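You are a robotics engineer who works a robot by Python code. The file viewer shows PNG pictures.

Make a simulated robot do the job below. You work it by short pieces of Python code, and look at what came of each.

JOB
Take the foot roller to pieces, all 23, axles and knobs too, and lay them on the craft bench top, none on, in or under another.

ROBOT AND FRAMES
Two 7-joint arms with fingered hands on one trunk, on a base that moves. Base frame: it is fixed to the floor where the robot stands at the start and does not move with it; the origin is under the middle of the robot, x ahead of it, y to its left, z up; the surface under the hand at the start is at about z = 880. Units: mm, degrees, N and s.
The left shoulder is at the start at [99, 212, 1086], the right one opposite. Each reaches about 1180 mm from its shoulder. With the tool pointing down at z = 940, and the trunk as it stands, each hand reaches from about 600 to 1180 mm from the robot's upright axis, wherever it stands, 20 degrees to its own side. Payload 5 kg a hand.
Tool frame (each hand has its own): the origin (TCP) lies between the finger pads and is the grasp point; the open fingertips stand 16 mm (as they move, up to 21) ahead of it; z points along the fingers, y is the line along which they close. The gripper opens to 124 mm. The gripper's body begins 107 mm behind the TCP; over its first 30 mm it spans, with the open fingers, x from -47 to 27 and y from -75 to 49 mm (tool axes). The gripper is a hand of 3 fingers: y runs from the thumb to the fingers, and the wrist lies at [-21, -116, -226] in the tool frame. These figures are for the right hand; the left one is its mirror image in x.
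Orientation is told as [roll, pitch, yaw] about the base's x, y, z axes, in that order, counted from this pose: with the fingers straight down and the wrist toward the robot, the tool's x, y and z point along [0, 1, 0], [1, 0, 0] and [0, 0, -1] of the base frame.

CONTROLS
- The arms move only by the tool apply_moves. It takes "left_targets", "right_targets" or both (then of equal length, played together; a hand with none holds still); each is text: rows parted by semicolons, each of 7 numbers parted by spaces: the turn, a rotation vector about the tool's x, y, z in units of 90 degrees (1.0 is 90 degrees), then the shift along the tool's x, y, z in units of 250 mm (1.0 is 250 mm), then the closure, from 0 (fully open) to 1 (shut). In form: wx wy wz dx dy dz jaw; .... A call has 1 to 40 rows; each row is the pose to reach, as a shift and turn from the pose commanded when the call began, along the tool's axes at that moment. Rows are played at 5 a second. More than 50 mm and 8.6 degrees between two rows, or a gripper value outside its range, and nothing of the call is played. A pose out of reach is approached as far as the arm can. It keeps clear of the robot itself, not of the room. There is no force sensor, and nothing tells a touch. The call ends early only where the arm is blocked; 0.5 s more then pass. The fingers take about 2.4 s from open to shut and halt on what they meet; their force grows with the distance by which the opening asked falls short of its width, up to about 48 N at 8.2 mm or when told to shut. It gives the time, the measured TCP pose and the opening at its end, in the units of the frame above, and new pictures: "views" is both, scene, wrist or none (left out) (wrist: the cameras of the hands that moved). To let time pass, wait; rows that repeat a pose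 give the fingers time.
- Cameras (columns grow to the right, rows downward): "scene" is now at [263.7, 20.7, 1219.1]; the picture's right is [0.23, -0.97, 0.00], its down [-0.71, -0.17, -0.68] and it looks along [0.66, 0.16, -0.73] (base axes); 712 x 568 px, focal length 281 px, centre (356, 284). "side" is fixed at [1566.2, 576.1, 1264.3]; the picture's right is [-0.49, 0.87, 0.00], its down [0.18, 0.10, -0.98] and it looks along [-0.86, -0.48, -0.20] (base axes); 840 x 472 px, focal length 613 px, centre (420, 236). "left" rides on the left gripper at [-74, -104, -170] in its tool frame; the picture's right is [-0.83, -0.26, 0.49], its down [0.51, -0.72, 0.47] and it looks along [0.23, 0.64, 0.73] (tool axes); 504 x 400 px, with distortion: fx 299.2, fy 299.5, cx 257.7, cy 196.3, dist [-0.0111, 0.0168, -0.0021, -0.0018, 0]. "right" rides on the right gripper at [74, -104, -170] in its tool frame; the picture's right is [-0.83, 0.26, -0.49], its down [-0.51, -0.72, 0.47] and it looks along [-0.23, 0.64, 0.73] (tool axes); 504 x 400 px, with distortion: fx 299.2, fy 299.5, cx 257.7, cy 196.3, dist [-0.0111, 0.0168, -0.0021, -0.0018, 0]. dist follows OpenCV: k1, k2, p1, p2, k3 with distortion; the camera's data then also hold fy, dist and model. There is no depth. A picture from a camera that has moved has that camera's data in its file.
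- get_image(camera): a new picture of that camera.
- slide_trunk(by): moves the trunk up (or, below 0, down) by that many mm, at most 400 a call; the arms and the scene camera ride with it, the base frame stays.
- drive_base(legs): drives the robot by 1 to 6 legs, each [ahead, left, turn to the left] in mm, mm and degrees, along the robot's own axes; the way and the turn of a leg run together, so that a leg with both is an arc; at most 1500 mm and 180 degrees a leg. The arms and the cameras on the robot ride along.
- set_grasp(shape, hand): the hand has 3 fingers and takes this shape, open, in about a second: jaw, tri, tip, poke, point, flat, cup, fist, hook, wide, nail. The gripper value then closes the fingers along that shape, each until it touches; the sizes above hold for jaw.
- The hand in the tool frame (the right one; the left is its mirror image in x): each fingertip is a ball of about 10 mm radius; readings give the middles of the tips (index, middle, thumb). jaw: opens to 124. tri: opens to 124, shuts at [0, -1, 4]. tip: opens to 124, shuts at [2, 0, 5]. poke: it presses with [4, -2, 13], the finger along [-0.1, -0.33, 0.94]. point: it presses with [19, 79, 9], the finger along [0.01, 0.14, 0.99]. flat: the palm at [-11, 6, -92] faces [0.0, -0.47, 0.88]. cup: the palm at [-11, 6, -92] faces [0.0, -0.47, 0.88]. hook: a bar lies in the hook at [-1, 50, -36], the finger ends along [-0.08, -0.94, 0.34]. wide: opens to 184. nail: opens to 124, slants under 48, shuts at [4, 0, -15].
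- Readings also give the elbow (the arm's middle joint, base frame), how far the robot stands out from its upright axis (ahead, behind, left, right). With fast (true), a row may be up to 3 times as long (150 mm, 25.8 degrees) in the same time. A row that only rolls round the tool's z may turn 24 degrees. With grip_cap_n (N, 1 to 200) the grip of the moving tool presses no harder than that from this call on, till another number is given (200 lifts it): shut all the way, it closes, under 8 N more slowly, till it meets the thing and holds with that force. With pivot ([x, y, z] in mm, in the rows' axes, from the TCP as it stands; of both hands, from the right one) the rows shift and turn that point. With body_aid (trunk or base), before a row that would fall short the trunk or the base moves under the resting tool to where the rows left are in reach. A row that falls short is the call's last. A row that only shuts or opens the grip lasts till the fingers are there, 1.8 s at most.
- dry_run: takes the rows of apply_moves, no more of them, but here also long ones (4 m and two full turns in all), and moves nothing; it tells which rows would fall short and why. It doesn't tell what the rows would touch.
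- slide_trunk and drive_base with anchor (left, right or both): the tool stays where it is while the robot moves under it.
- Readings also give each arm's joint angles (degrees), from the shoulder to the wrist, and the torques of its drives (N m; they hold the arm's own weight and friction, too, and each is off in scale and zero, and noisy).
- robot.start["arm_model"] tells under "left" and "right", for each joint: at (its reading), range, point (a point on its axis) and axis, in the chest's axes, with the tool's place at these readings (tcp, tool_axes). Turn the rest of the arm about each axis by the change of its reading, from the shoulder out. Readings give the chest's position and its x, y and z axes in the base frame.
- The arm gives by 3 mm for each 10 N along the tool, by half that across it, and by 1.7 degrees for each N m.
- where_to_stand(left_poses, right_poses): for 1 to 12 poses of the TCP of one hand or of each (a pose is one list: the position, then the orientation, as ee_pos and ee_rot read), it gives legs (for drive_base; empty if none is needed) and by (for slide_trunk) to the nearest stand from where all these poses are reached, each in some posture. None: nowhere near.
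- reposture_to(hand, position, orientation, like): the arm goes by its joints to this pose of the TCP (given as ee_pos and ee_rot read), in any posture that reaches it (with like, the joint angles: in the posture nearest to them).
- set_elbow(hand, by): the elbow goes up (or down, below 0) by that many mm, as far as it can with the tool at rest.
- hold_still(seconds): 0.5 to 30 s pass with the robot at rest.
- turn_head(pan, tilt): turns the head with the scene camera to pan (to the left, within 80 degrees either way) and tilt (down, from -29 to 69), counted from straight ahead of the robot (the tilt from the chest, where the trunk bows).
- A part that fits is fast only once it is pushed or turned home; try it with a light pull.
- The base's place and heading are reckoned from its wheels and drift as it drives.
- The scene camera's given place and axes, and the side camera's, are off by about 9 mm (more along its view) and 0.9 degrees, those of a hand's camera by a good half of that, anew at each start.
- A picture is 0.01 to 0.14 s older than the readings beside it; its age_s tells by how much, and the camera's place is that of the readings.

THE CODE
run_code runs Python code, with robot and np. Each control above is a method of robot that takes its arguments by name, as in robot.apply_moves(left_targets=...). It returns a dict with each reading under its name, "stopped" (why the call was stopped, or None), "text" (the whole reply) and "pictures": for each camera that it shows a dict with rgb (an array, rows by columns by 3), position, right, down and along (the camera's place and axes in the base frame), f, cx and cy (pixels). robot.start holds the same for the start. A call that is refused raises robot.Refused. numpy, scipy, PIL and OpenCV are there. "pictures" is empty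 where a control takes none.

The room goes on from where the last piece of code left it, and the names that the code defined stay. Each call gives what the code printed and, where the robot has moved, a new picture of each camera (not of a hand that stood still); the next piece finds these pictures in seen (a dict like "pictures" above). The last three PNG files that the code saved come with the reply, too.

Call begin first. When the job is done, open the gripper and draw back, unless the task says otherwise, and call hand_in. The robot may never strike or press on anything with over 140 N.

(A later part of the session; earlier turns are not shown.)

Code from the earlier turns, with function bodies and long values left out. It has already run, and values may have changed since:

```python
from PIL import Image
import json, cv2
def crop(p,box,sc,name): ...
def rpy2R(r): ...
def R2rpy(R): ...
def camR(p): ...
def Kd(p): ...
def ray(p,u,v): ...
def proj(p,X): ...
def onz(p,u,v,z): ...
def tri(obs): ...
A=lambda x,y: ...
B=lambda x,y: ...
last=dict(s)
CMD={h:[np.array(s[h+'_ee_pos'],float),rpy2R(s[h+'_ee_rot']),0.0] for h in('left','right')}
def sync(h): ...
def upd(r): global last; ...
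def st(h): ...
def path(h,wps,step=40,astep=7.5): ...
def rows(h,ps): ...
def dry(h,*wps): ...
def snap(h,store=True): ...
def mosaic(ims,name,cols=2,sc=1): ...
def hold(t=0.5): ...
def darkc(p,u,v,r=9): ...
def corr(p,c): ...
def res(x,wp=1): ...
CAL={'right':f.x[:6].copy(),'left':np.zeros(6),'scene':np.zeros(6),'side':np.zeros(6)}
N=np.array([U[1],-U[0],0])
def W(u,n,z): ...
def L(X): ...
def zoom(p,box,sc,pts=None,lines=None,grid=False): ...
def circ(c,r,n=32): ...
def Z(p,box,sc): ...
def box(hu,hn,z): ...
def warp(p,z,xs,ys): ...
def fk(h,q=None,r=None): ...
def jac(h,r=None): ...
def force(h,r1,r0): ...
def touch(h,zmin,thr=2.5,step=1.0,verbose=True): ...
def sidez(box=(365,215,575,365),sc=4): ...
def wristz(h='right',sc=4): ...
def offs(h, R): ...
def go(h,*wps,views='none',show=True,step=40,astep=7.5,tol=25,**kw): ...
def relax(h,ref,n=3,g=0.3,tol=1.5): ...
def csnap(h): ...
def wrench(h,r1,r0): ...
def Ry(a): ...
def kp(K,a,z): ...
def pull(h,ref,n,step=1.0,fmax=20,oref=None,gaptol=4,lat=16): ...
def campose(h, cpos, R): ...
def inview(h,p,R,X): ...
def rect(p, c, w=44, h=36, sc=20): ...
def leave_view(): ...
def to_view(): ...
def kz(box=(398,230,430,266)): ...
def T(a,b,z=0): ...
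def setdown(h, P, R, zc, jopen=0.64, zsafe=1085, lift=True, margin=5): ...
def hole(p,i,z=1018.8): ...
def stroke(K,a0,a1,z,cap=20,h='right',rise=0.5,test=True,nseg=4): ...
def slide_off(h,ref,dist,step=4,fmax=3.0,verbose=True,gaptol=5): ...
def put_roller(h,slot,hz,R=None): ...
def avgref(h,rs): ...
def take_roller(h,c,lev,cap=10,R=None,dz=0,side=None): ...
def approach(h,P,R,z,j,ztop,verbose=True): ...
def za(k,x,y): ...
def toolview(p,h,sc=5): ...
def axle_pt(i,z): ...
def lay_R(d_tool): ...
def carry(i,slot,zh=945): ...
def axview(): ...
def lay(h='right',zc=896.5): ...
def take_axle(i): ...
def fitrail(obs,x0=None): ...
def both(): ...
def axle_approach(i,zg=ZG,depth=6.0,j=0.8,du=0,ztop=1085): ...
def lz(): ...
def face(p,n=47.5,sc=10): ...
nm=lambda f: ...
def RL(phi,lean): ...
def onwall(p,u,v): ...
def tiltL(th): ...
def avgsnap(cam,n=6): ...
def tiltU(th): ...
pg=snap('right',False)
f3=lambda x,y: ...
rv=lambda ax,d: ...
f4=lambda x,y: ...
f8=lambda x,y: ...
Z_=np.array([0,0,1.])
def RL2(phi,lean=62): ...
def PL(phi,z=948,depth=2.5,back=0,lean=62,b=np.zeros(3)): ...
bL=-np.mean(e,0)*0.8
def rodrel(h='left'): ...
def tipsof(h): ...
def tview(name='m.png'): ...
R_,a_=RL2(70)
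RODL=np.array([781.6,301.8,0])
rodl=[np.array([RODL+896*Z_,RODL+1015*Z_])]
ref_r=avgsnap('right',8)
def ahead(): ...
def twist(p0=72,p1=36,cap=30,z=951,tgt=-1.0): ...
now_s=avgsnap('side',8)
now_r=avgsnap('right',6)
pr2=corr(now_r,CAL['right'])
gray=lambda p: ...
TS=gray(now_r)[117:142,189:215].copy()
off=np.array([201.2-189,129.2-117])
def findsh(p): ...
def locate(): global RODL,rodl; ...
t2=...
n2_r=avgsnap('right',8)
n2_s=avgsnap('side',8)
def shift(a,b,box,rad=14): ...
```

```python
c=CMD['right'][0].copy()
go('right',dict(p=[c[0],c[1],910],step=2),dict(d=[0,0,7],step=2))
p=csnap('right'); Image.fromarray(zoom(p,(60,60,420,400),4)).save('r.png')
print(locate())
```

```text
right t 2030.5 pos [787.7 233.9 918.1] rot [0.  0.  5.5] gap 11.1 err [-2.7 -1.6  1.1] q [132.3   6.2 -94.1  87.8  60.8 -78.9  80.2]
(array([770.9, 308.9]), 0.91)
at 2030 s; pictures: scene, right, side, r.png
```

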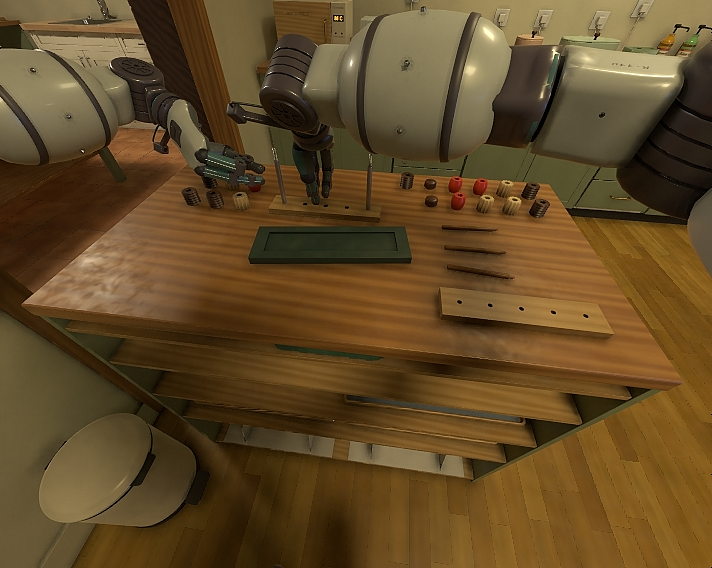

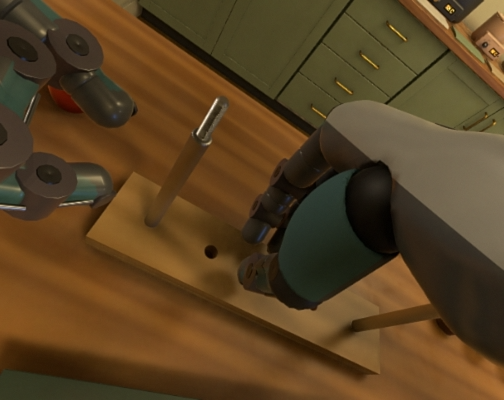

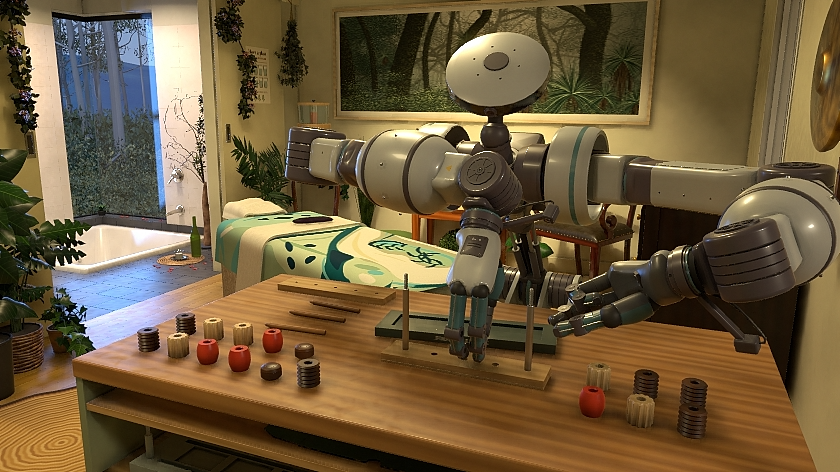

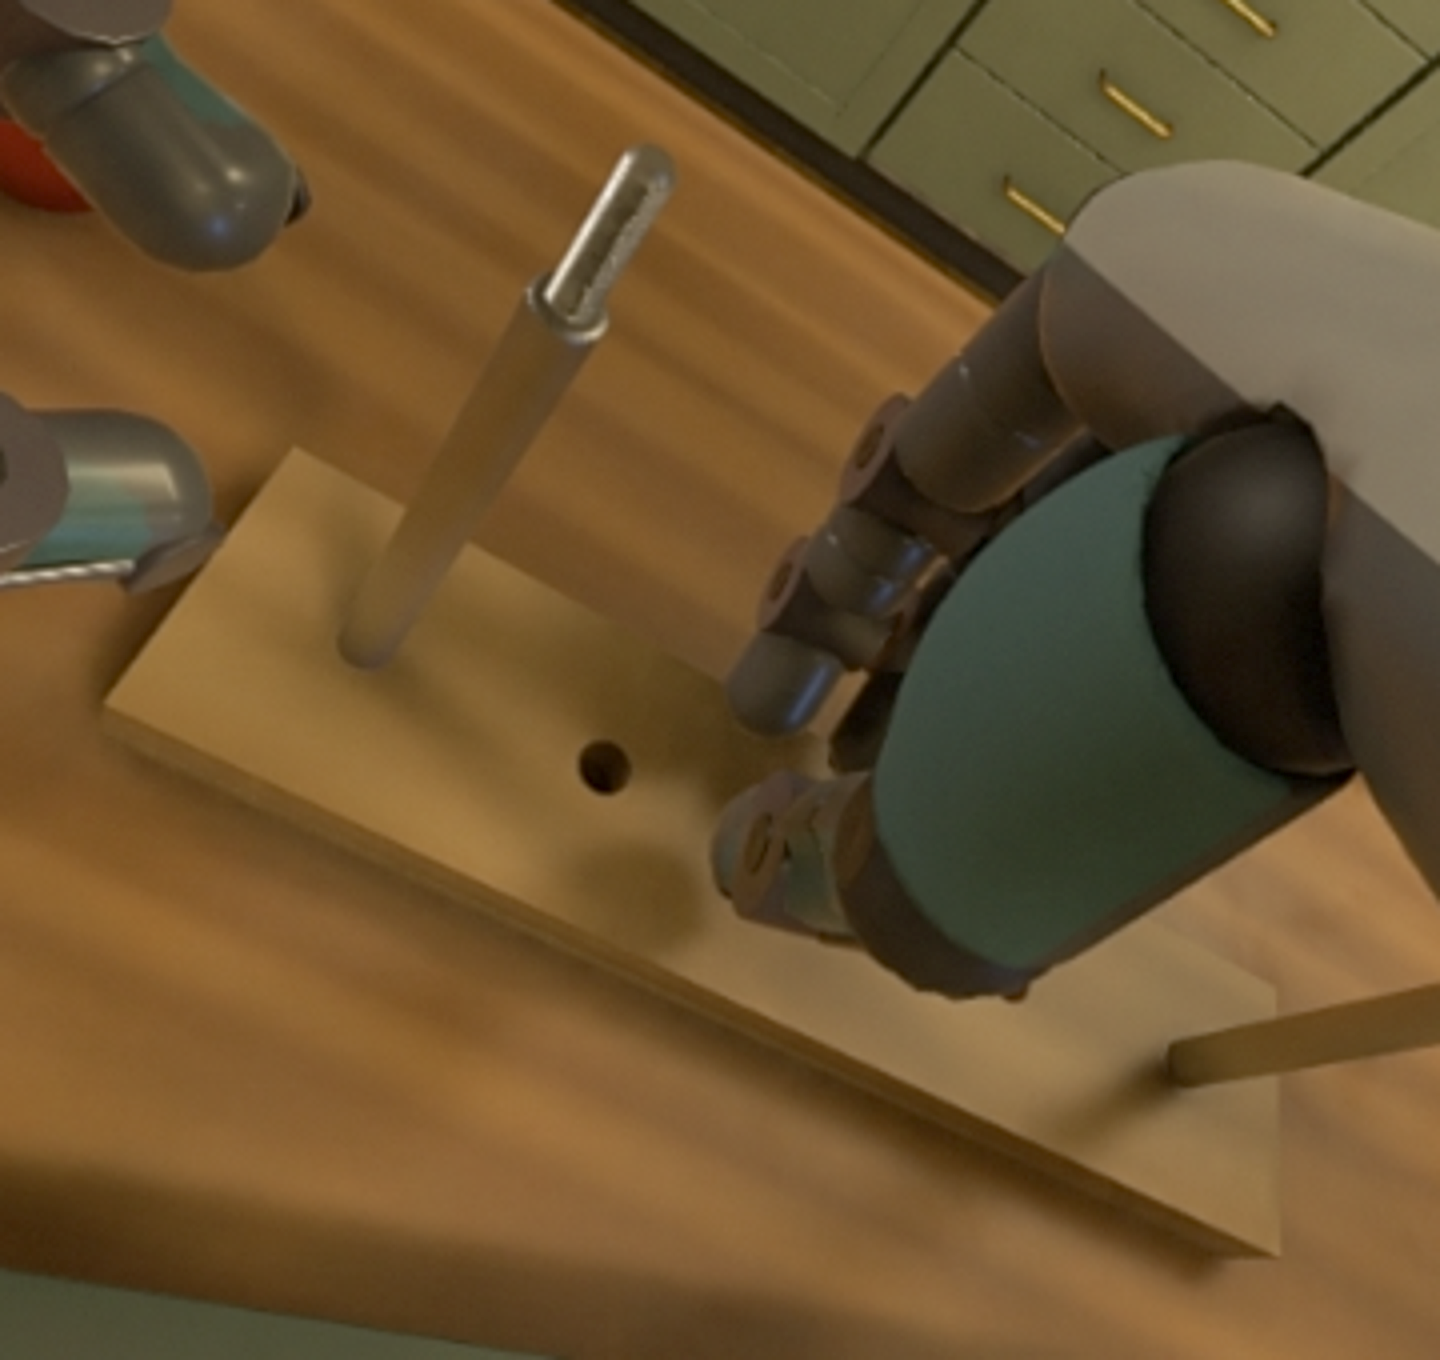

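```python
g4=lambda x,y:(60+(x+0.5)/4-0.5,60+(y+0.5)/4-0.5)
fl=onz(p,*g4(366,645),895.5); fr=onz(p,*g4(1185,1066),895.5); print(fl,fr,np.linalg.norm(fl-fr))
uu=(fl-fr)/np.linalg.norm(fl-fr); Pp=(fl+fr)/2+30*uu
go('right',dict(p=[Pp[0]+3.5,Pp[1]+1.5,917],step=4),dict(d=[0,0,-3],step=1.5),show=False); refR=dict(last)
touch('right',903,thr=2.5,verbose=False)
for i in range(10):
    r=go('right',dict(d=[0,0,-2],step=1),show=False); F=force('right',r,refR)
    if F[2]>32 or abs(r['right_finger_gap']-9)>7: break
print(CMD['right'][0],r['right_ee_pos'],F,r['right_finger_gap'],locate())
go('left',dict(PL(72,953,back=20,b=bL),step=5),dict(PL(72,953,back=6,b=bL),step=5,j=0.85),show=False)
b=bL.copy(); go('left',dict(PL(72,953,b=b),step=3),show=False)
for tr in range(4):
    for k in range(3):
        ah,sd,a,y=ahead()
        if abs(ah+0.8)<0.8 and abs(sd-1)<1.5: break
        b=b+0.7*((ah+0.8)*a+(sd-1)*y); go('left',dict(PL(72,953,b=b),step=3),show=False)
    rL0=dict(last)
    go('left',dict(j=0.93,n=2,jramp=True),dict(j=1.0),dict(n=4),grip_cap_n=20,show=False); hs=[]
    for k in range(3): go('left',dict(n=1),show=False); hs.append(ahead()[0])
    print('ahead',np.round(hs,1),last['left_finger_gap'],force('left',last,rL0))
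    if -0.3<np.mean(hs)<1.2: break
    go('left',dict(j=0.85),dict(n=2),show=False); b=b+0.8*(np.mean(hs)-0.5)*a; go('left',dict(PL(72,953,b=b),step=3),show=False)
tview()
```

```text
[771.4 310.1 895.5] [792.9 122.5 895.5] 188.79942902404463
[782.2 247.6 889. ] [780.5, 247.1, 910.0] [ 4.   0.6 34.9] 7.6 (array([770.8, 308.8]), 0.83)
ahead [0.2 0.4 0.4] 11.0 [ 1.3 -0.2  0.6]
at 2051 s; pictures: scene, right, left, side, m.png
```

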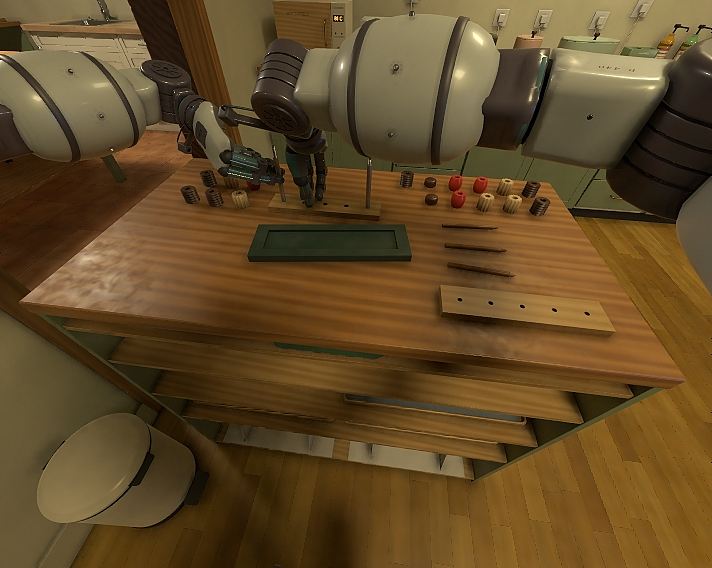

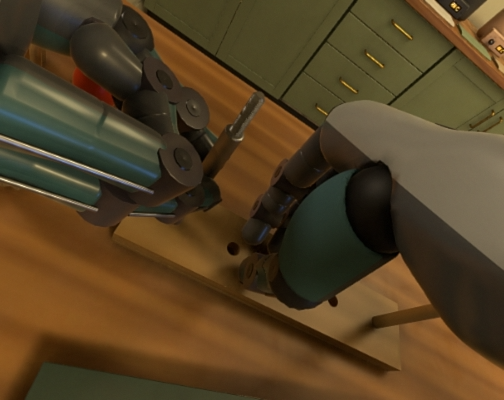

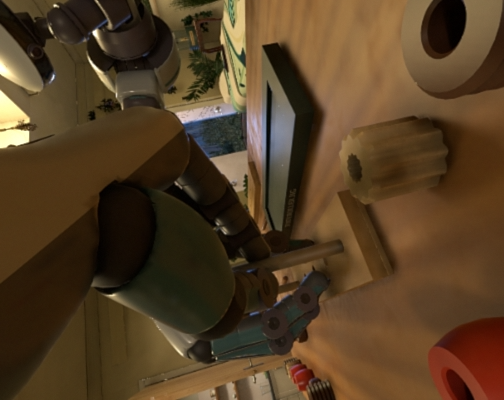

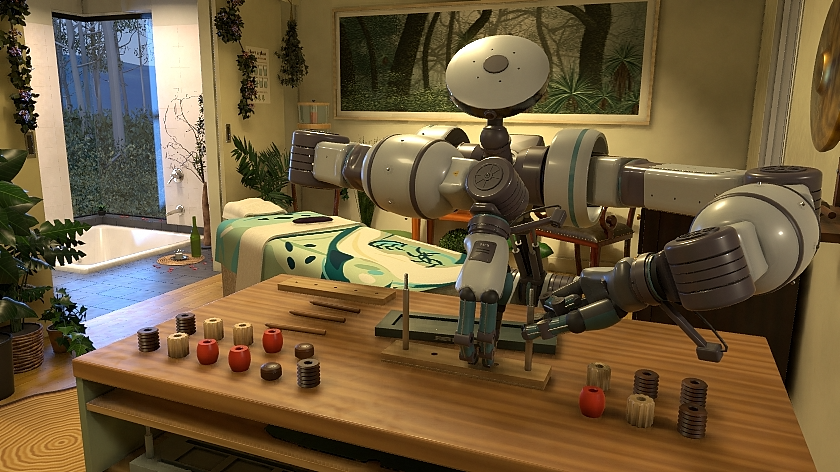

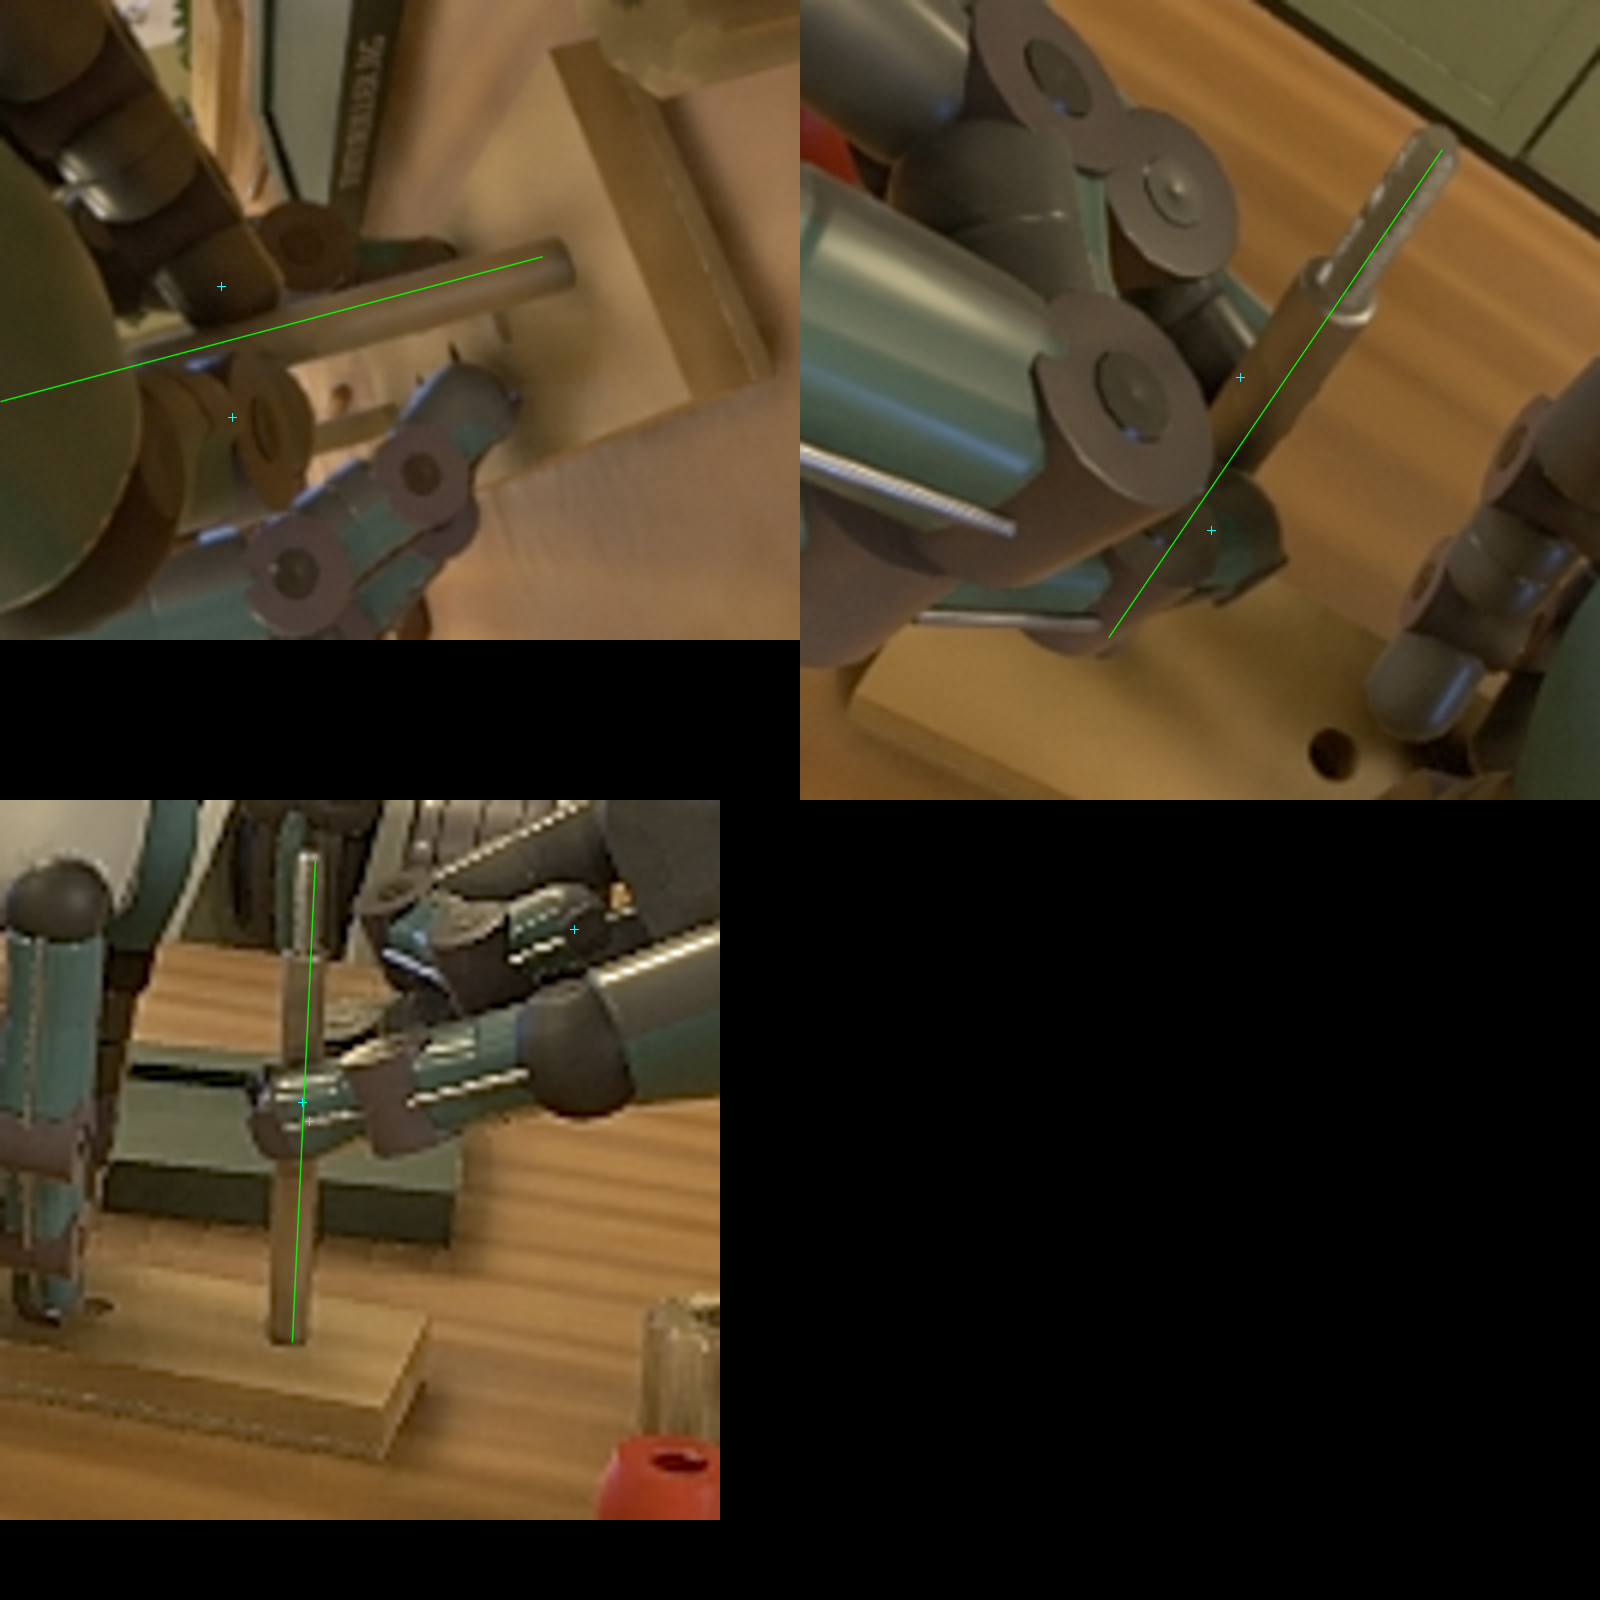

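```python
R_,a_=RL2(72)
go('left',dict(j=1.0,n=6),grip_cap_n=48,show=False); print(last['left_finger_gap'],force('left',last,rL0),ahead()[:2])
sA=avgsnap('side',3)
for i in range(20):
    F=force('left',last,rL0); Fh=F*[1,1,0]
    r=go('left',dict(d=Z_*1.0+np.clip(Fh*0.08,-0.5,0.5)),show=False); F=force('left',r,rL0)
    print('%.1f'%CMD['left'][0][2],r['left_ee_pos'][2],F,'%.1f'%(F@a_),r['left_finger_gap'],'%.1f'%ahead()[0],'|',r['right_ee_pos'][2],force('right',r,refR)[2].round(1))
    if F[2]<-22 or abs(F@a_)>8 or abs(ahead()[0])>4.5: break
sC=avgsnap('side',2)
# unload and let go
e=np.array(last['left_ee_pos'])-CMD['left'][0]
go('left',dict(d=e-[0,0,2.5],step=1.5),dict(j=0.97),dict(j=0.8,n=5,jramp=True),dict(n=3),grip_cap_n=15)
mosaic([zoom(sA,(500,280,570,400),8),zoom(sC,(500,280,570,400),8),zoom(snap('side',False),(500,280,570,400),8)],'m.png',3)
```

```text
8.0 [3.  0.6 0.7] (np.float64(1.445920169892993), np.float64(3.061630494682657))
954.9 956.1 [ 1.9  1.4 -2.5] -0.6 8.0 1.4 | 910.0 35.0
955.9 956.0 [ 1.6  1.2 -2.3] -0.5 8.0 1.3 | 909.8 35.3
956.9 956.3 [ 1.8 -1.  -5.8] 1.7 8.0 1.4 | 909.4 33.7
957.9 956.4 [ -2.3   0.9 -10.7] -1.8 8.3 -0.3 | 909.5 35.0
958.9 958.1 [ -3.9   0.7 -12.3] -2.2 8.4 0.3 | 909.3 34.6
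959.9 958.5 [ -3.3  -0.2 -16.1] -1.1 8.3 0.4 | 908.9 35.5
960.9 958.9 [ -0.4   0.2 -16.5] -0.3 8.3 0.7 | 910.6 36.5
961.9 960.2 [ -0.3  -1.1 -17.6] 0.9 8.3 2.3 | 910.5 36.9
962.9 960.4 [ -0.2  -0.5 -17.9] 0.4 8.3 1.0 | 909.7 35.2
963.9 961.9 [  1.   -1.1 -18.2] 1.4 8.3 1.8 | 909.8 35.6
964.9 963.8 [  1.2   1.3 -18.7] -0.7 8.3 1.9 | 909.2 36.1
965.9 963.7 [  0.1   1.2 -17.4] -1.0 8.3 2.5 | 909.5 36.5
966.9 964.1 [ -0.9  -0.4 -17.6] -0.0 8.3 2.7 | 909.6 36.7
967.9 967.4 [  0.   -0.4 -16.2] 0.4 8.3 3.5 | 910.1 36.9
968.9 974.9 [-2.6  9.4 -0.1] -9.6 8.2 10.0 | 909.9 32.9
left t 2065.9 pos [768.8 318.6 975.8] rot [  61.8    0.2 -156.1] gap 25.4 err [1.3 1.4 3.4] q [ -49.8  119.7   82.3   74.3  161.1  -91.5 -165.8]
at 2066 s; pictures: scene, left, side, m.png
```

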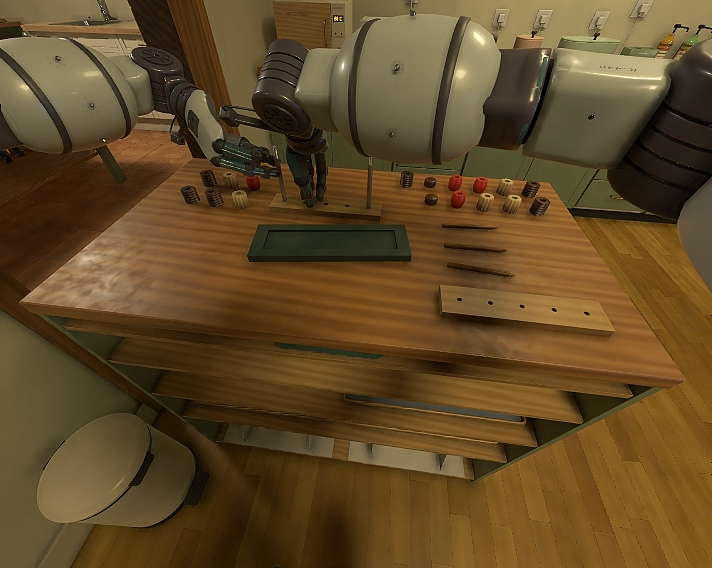

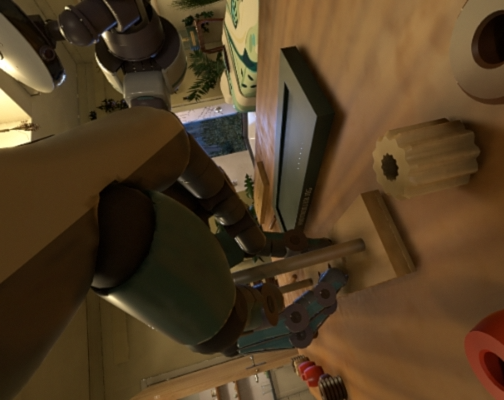

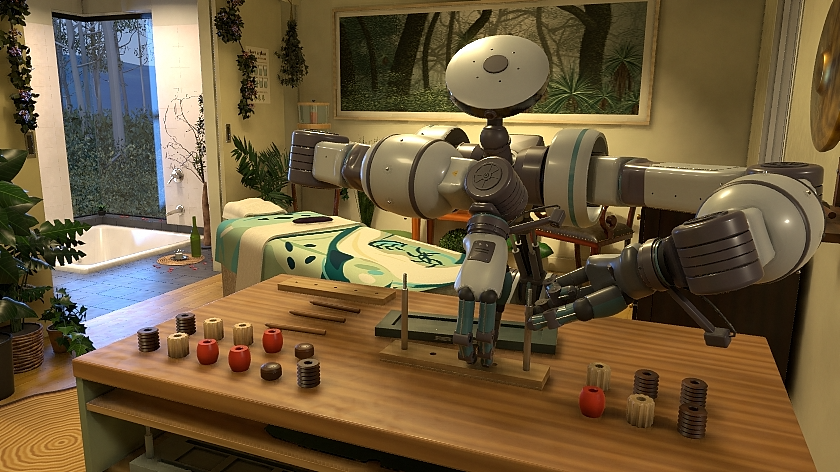

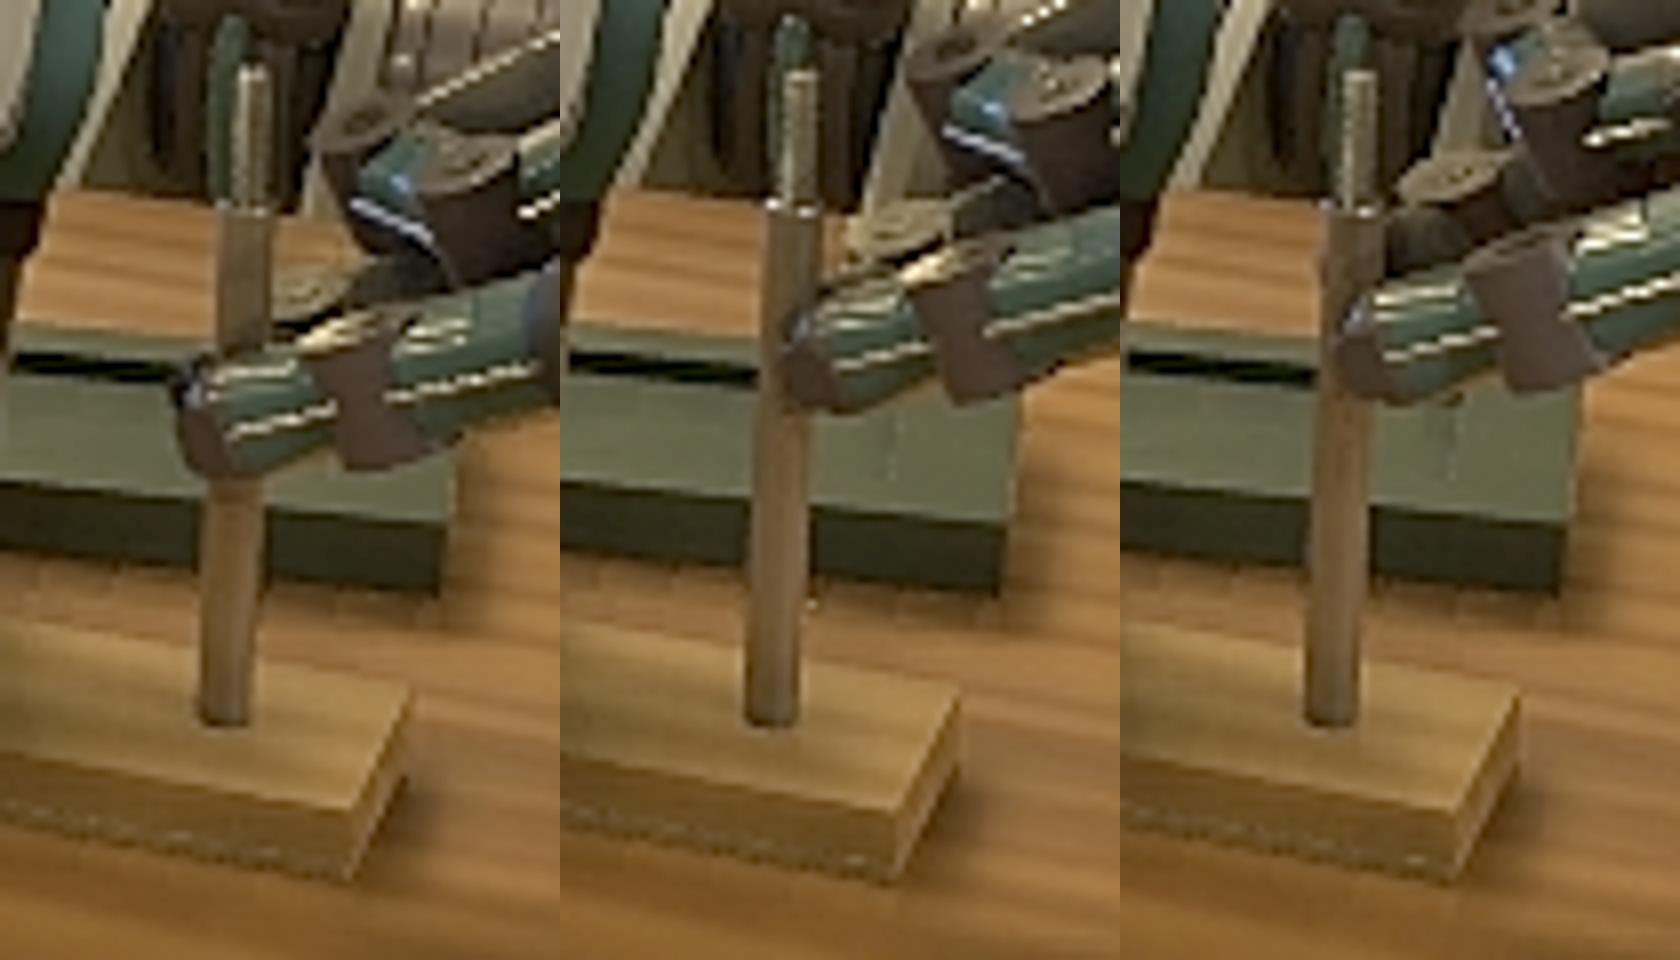

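```python
go('left',dict(d=-20*a_+[0,0,5],step=5),dict(d=-40*a_+[0,0,30],step=12),show=False)
w=PL(45,1090,back=150,lean=50); w['astep']=4; w['step']=25
go('left',w); print(fk('left')[2][3:],last['stands out'])
c=CMD['right'][0].copy()
go('right',dict(p=[c[0],c[1],910],step=2),dict(d=[0,0,10],step=2),dict(d=[0,0,40],step=10),dict(d=[0,0,120],step=25))
```

```text
left t 2070.6 pos [ 653.8  404.8 1095.5] rot [  50.1    0.1 -129.2] gap 25.4 err [0.6 1.  3. ] q [ -31.5   97.5   83.    98.1  149.2  -79.5 -128.3]
[[ 185.8  678.9 1136.4]
 [ 325.8  675.5 1177. ]
 [ 603.9  594.9 1256.5]
 [ 609.2  548.  1228.4]] [847.0, 297.0, 763.0, 296.0]
right t 2076.3 pos [ 781.3  246.8 1081.1] rot [0.  0.1 5.6] gap 8.6 err [-0.9 -0.8  1.1] q [142.8   4.  -86.6  82.   71.2 -86.   73. ]
at 2076 s; pictures: scene, right, left, side
```

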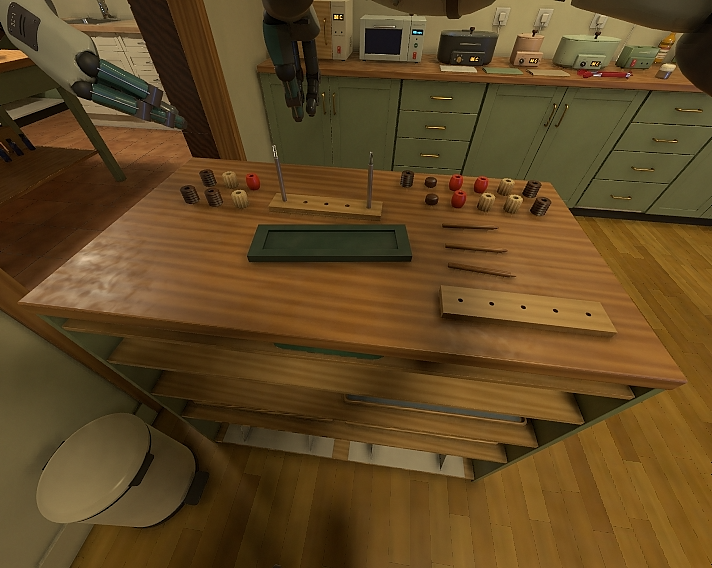

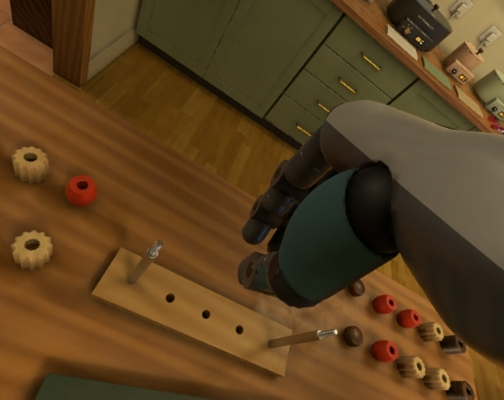

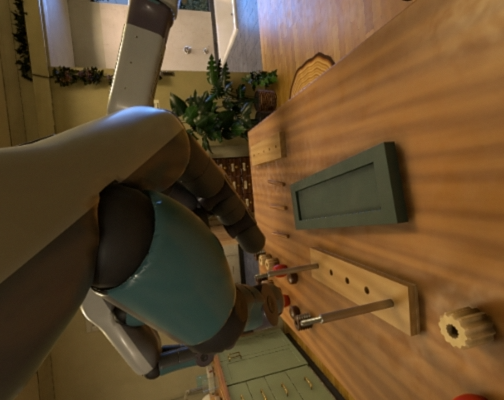

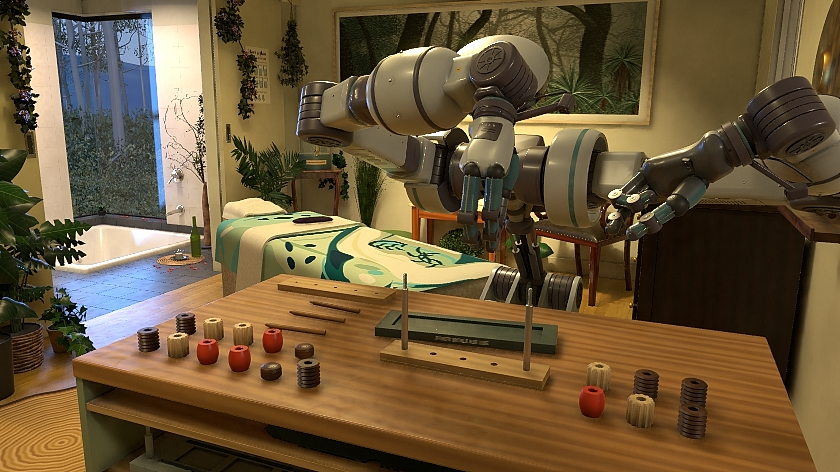

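```python
go('right',dict(p=W(-60,-60,1085),R=Ry(0),step=30),dict(p=W(-115,-88,1085)),dict(p=W(-115,-88,930),step=25),dict(p=W(-115,-88,903),step=6),dict(d=4*N,step=2))
print(fk('right')[2][3:,2],last['right_fingertips'])
j0=avgsnap('side',4); r0=dict(last)
for i in range(24):
    r=go('right',dict(d=N*1.0),show=False); F=force('right',r,r0); js=snap('side',False)
    sh=shift(j0,js,(371,318,386,341),5); print('%.1f'%L(CMD['right'][0])[1],L(r['right_ee_pos']),'%.1f'%(F@N),sh)
    v=[float(t) for t in sh.strip('()').replace(',','').split()]
    if F@N<-10 or (np.hypot(v[0],v[1])>0.5 and v[2]>0.85): break
go('right',dict(d=-10*N,step=3),dict(d=[0,0,30],step=8),show=False)
j1=avgsnap('side',4)
mosaic([zoom(j0,(365,295,565,365),8),zoom(j1,(365,295,565,365),8)],'m.png',1)
```

```text
right t 2081.4 pos [607.8  29.4 904.7] rot [-0.1  0.  14.6] gap 8.6 err [-1.8 -0.8  1.7] q [132.1  35.9 -91.8 131.   58.5 -82.7  83.4]
[1139.9 1138.4 1128.5 1084.5] [[8.0, 14.1, 4.4], [-16.1, 14.2, 5.0], [-0.3, -14.6, 4.4]]
-83.0 [-115.8  -85.   904. ] -0.6 (0.00 0.00, 1.00)
-82.0 [-115.8  -85.   904.1] 0.2 (0.00 0.00, 1.00)
-81.0 [-114.9  -84.2  904.2] 0.0 (0.00 0.00, 1.00)
-80.0 [-115.5  -82.2  904. ] -0.2 (0.00 0.00, 1.00)
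-79.0 [-116.1  -81.8  903.8] 0.1 (0.00 0.00, 1.00)
-78.0 [-115.3  -80.8  903.7] 0.5 (-0.12 0.00, 0.99)
-77.0 [-115.5  -78.8  903.8] 0.4 (-0.12 0.00, 0.99)
-76.0 [-114.7  -77.6  904.2] 0.0 (-0.25 0.00, 0.99)
-75.0 [-116.2  -77.3  905.1] 0.2 (-0.38 0.00, 0.99)
-74.0 [-114.   -75.8  904.5] 0.4 (-0.38 0.00, 0.98)
-73.0 [-114.3  -75.7  904.5] 0.2 (-0.38 0.00, 0.98)
-72.0 [-116.   -73.9  902.7] 0.1 (-0.38 0.00, 0.98)
-71.0 [-115.7  -73.9  903.8] -0.1 (-0.75 -0.12, 0.98)
at 2089 s; pictures: scene, right, side, m.png
```

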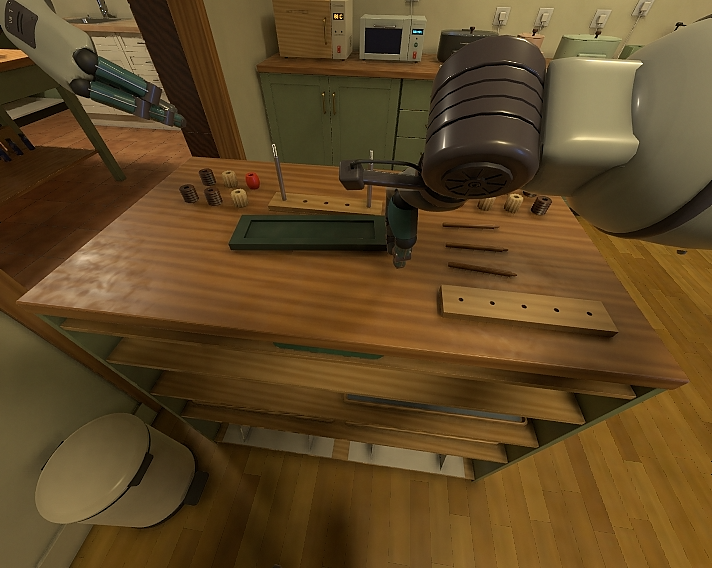

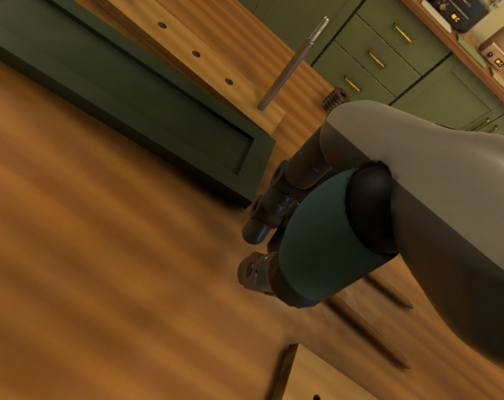

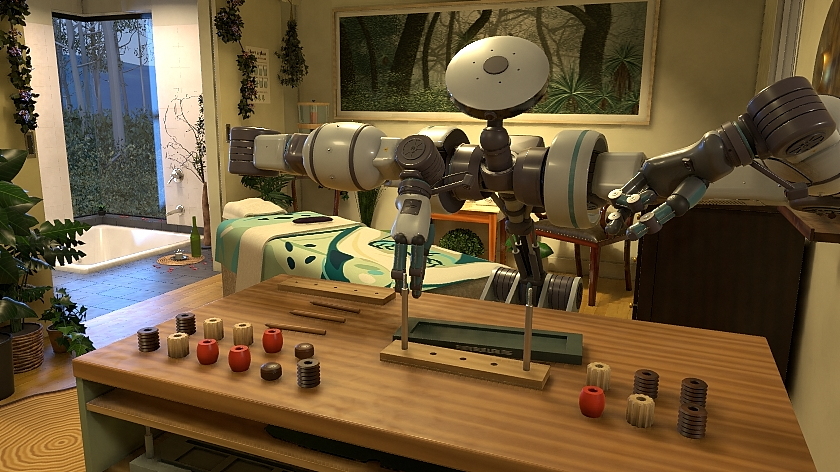

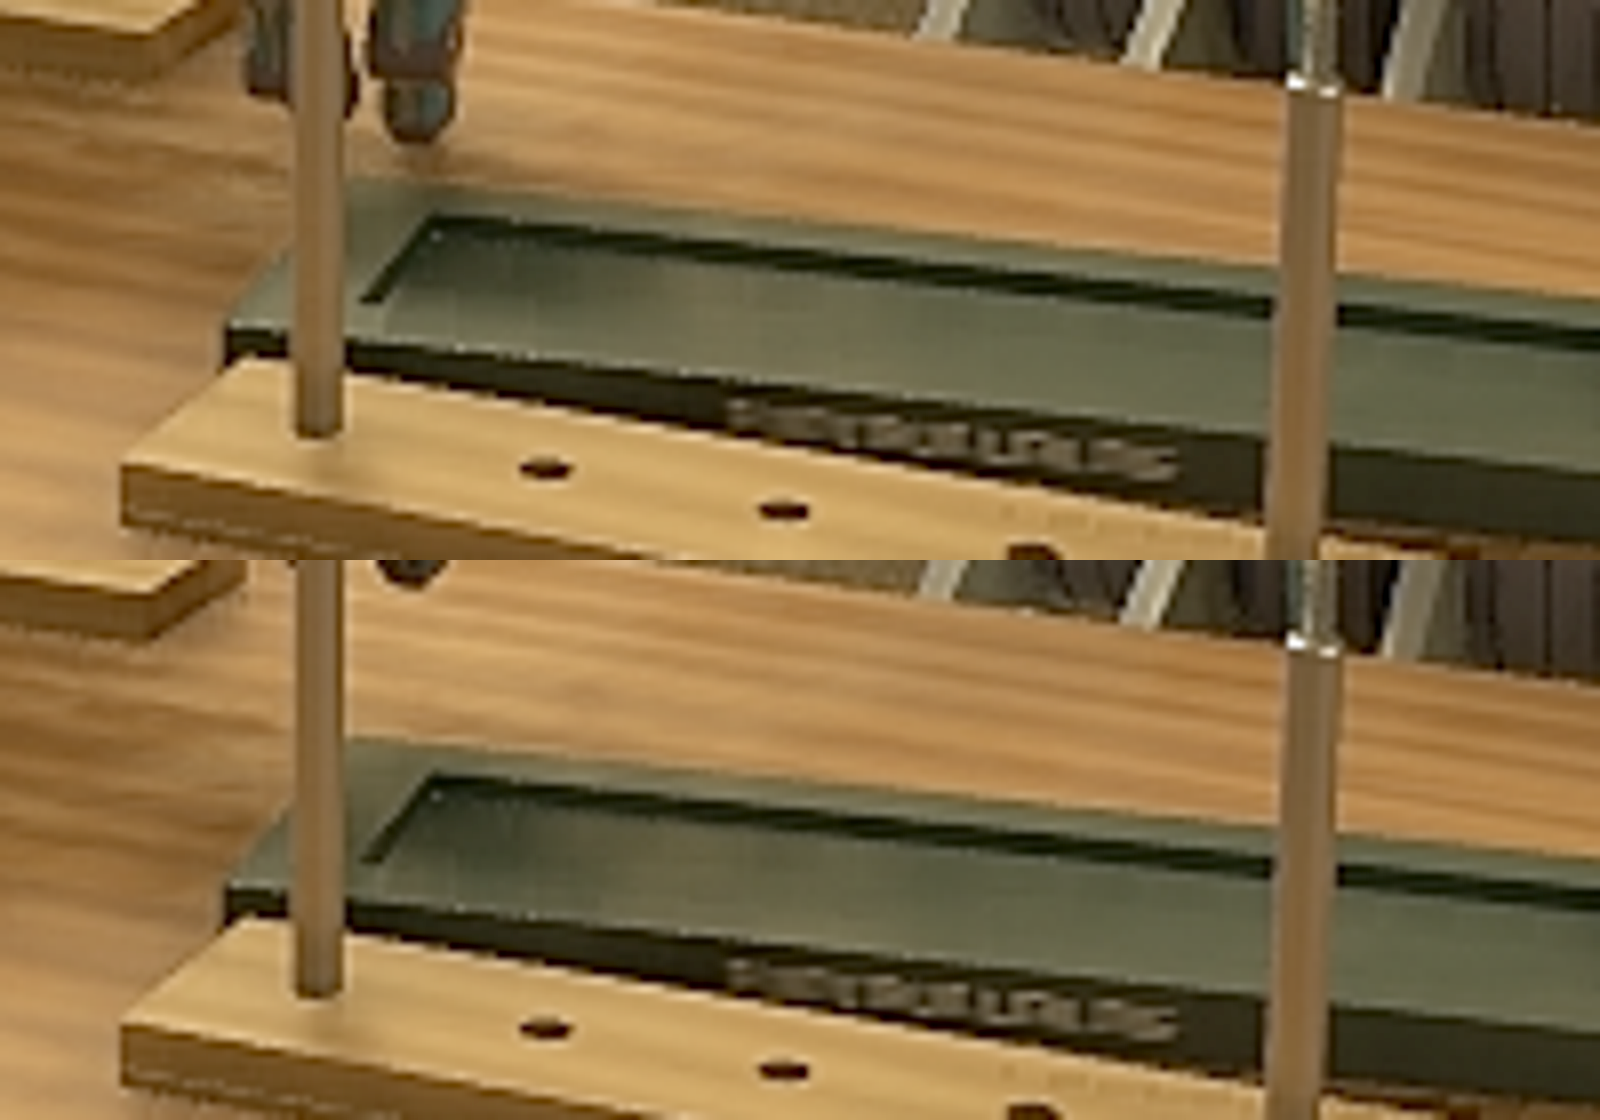

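```python
go('right',dict(d=[0,0,60],step=15),dict(p=W(-40,-60,1085),step=25))
pr=corr(avgsnap('right',3),CAL['right']); pl=corr(avgsnap('left',3),CAL['left']); sB=corr(avgsnap('side',3),CAL['side'])
def jigbox(du=0,dn=0,th=0,z=899.5):
    c,s=np.cos(np.radians(th)),np.sin(np.radians(th))
    return np.array([W(du+a*148*c+b*47.5*s,dn+b*47.5*c-a*148*s,z) for a,b in((1,1),(1,-1),(-1,-1),(-1,1),(1,1))])
Image.fromarray(zoom(pr,(0,60,504,400),3,None,[jigbox()])).save('r.png')
Image.fromarray(zoom(pl,(240,80,504,400),4,None,[jigbox()])).save('l.png')
Image.fromarray(zoom(sB,(360,280,600,400),7,None,[jigbox()])).save('s.png')
```

```text
right t 2091.8 pos [ 610.9  106.2 1085.5] rot [-0.1  0.  14.6] gap 8.6 err [-2.7 -2.6  0.5] q [145.3  24.8 -81.3 118.5  77.3 -89.8  79.8]
at 2092 s; pictures: scene, right, side, r.png, l.png, s.png
```

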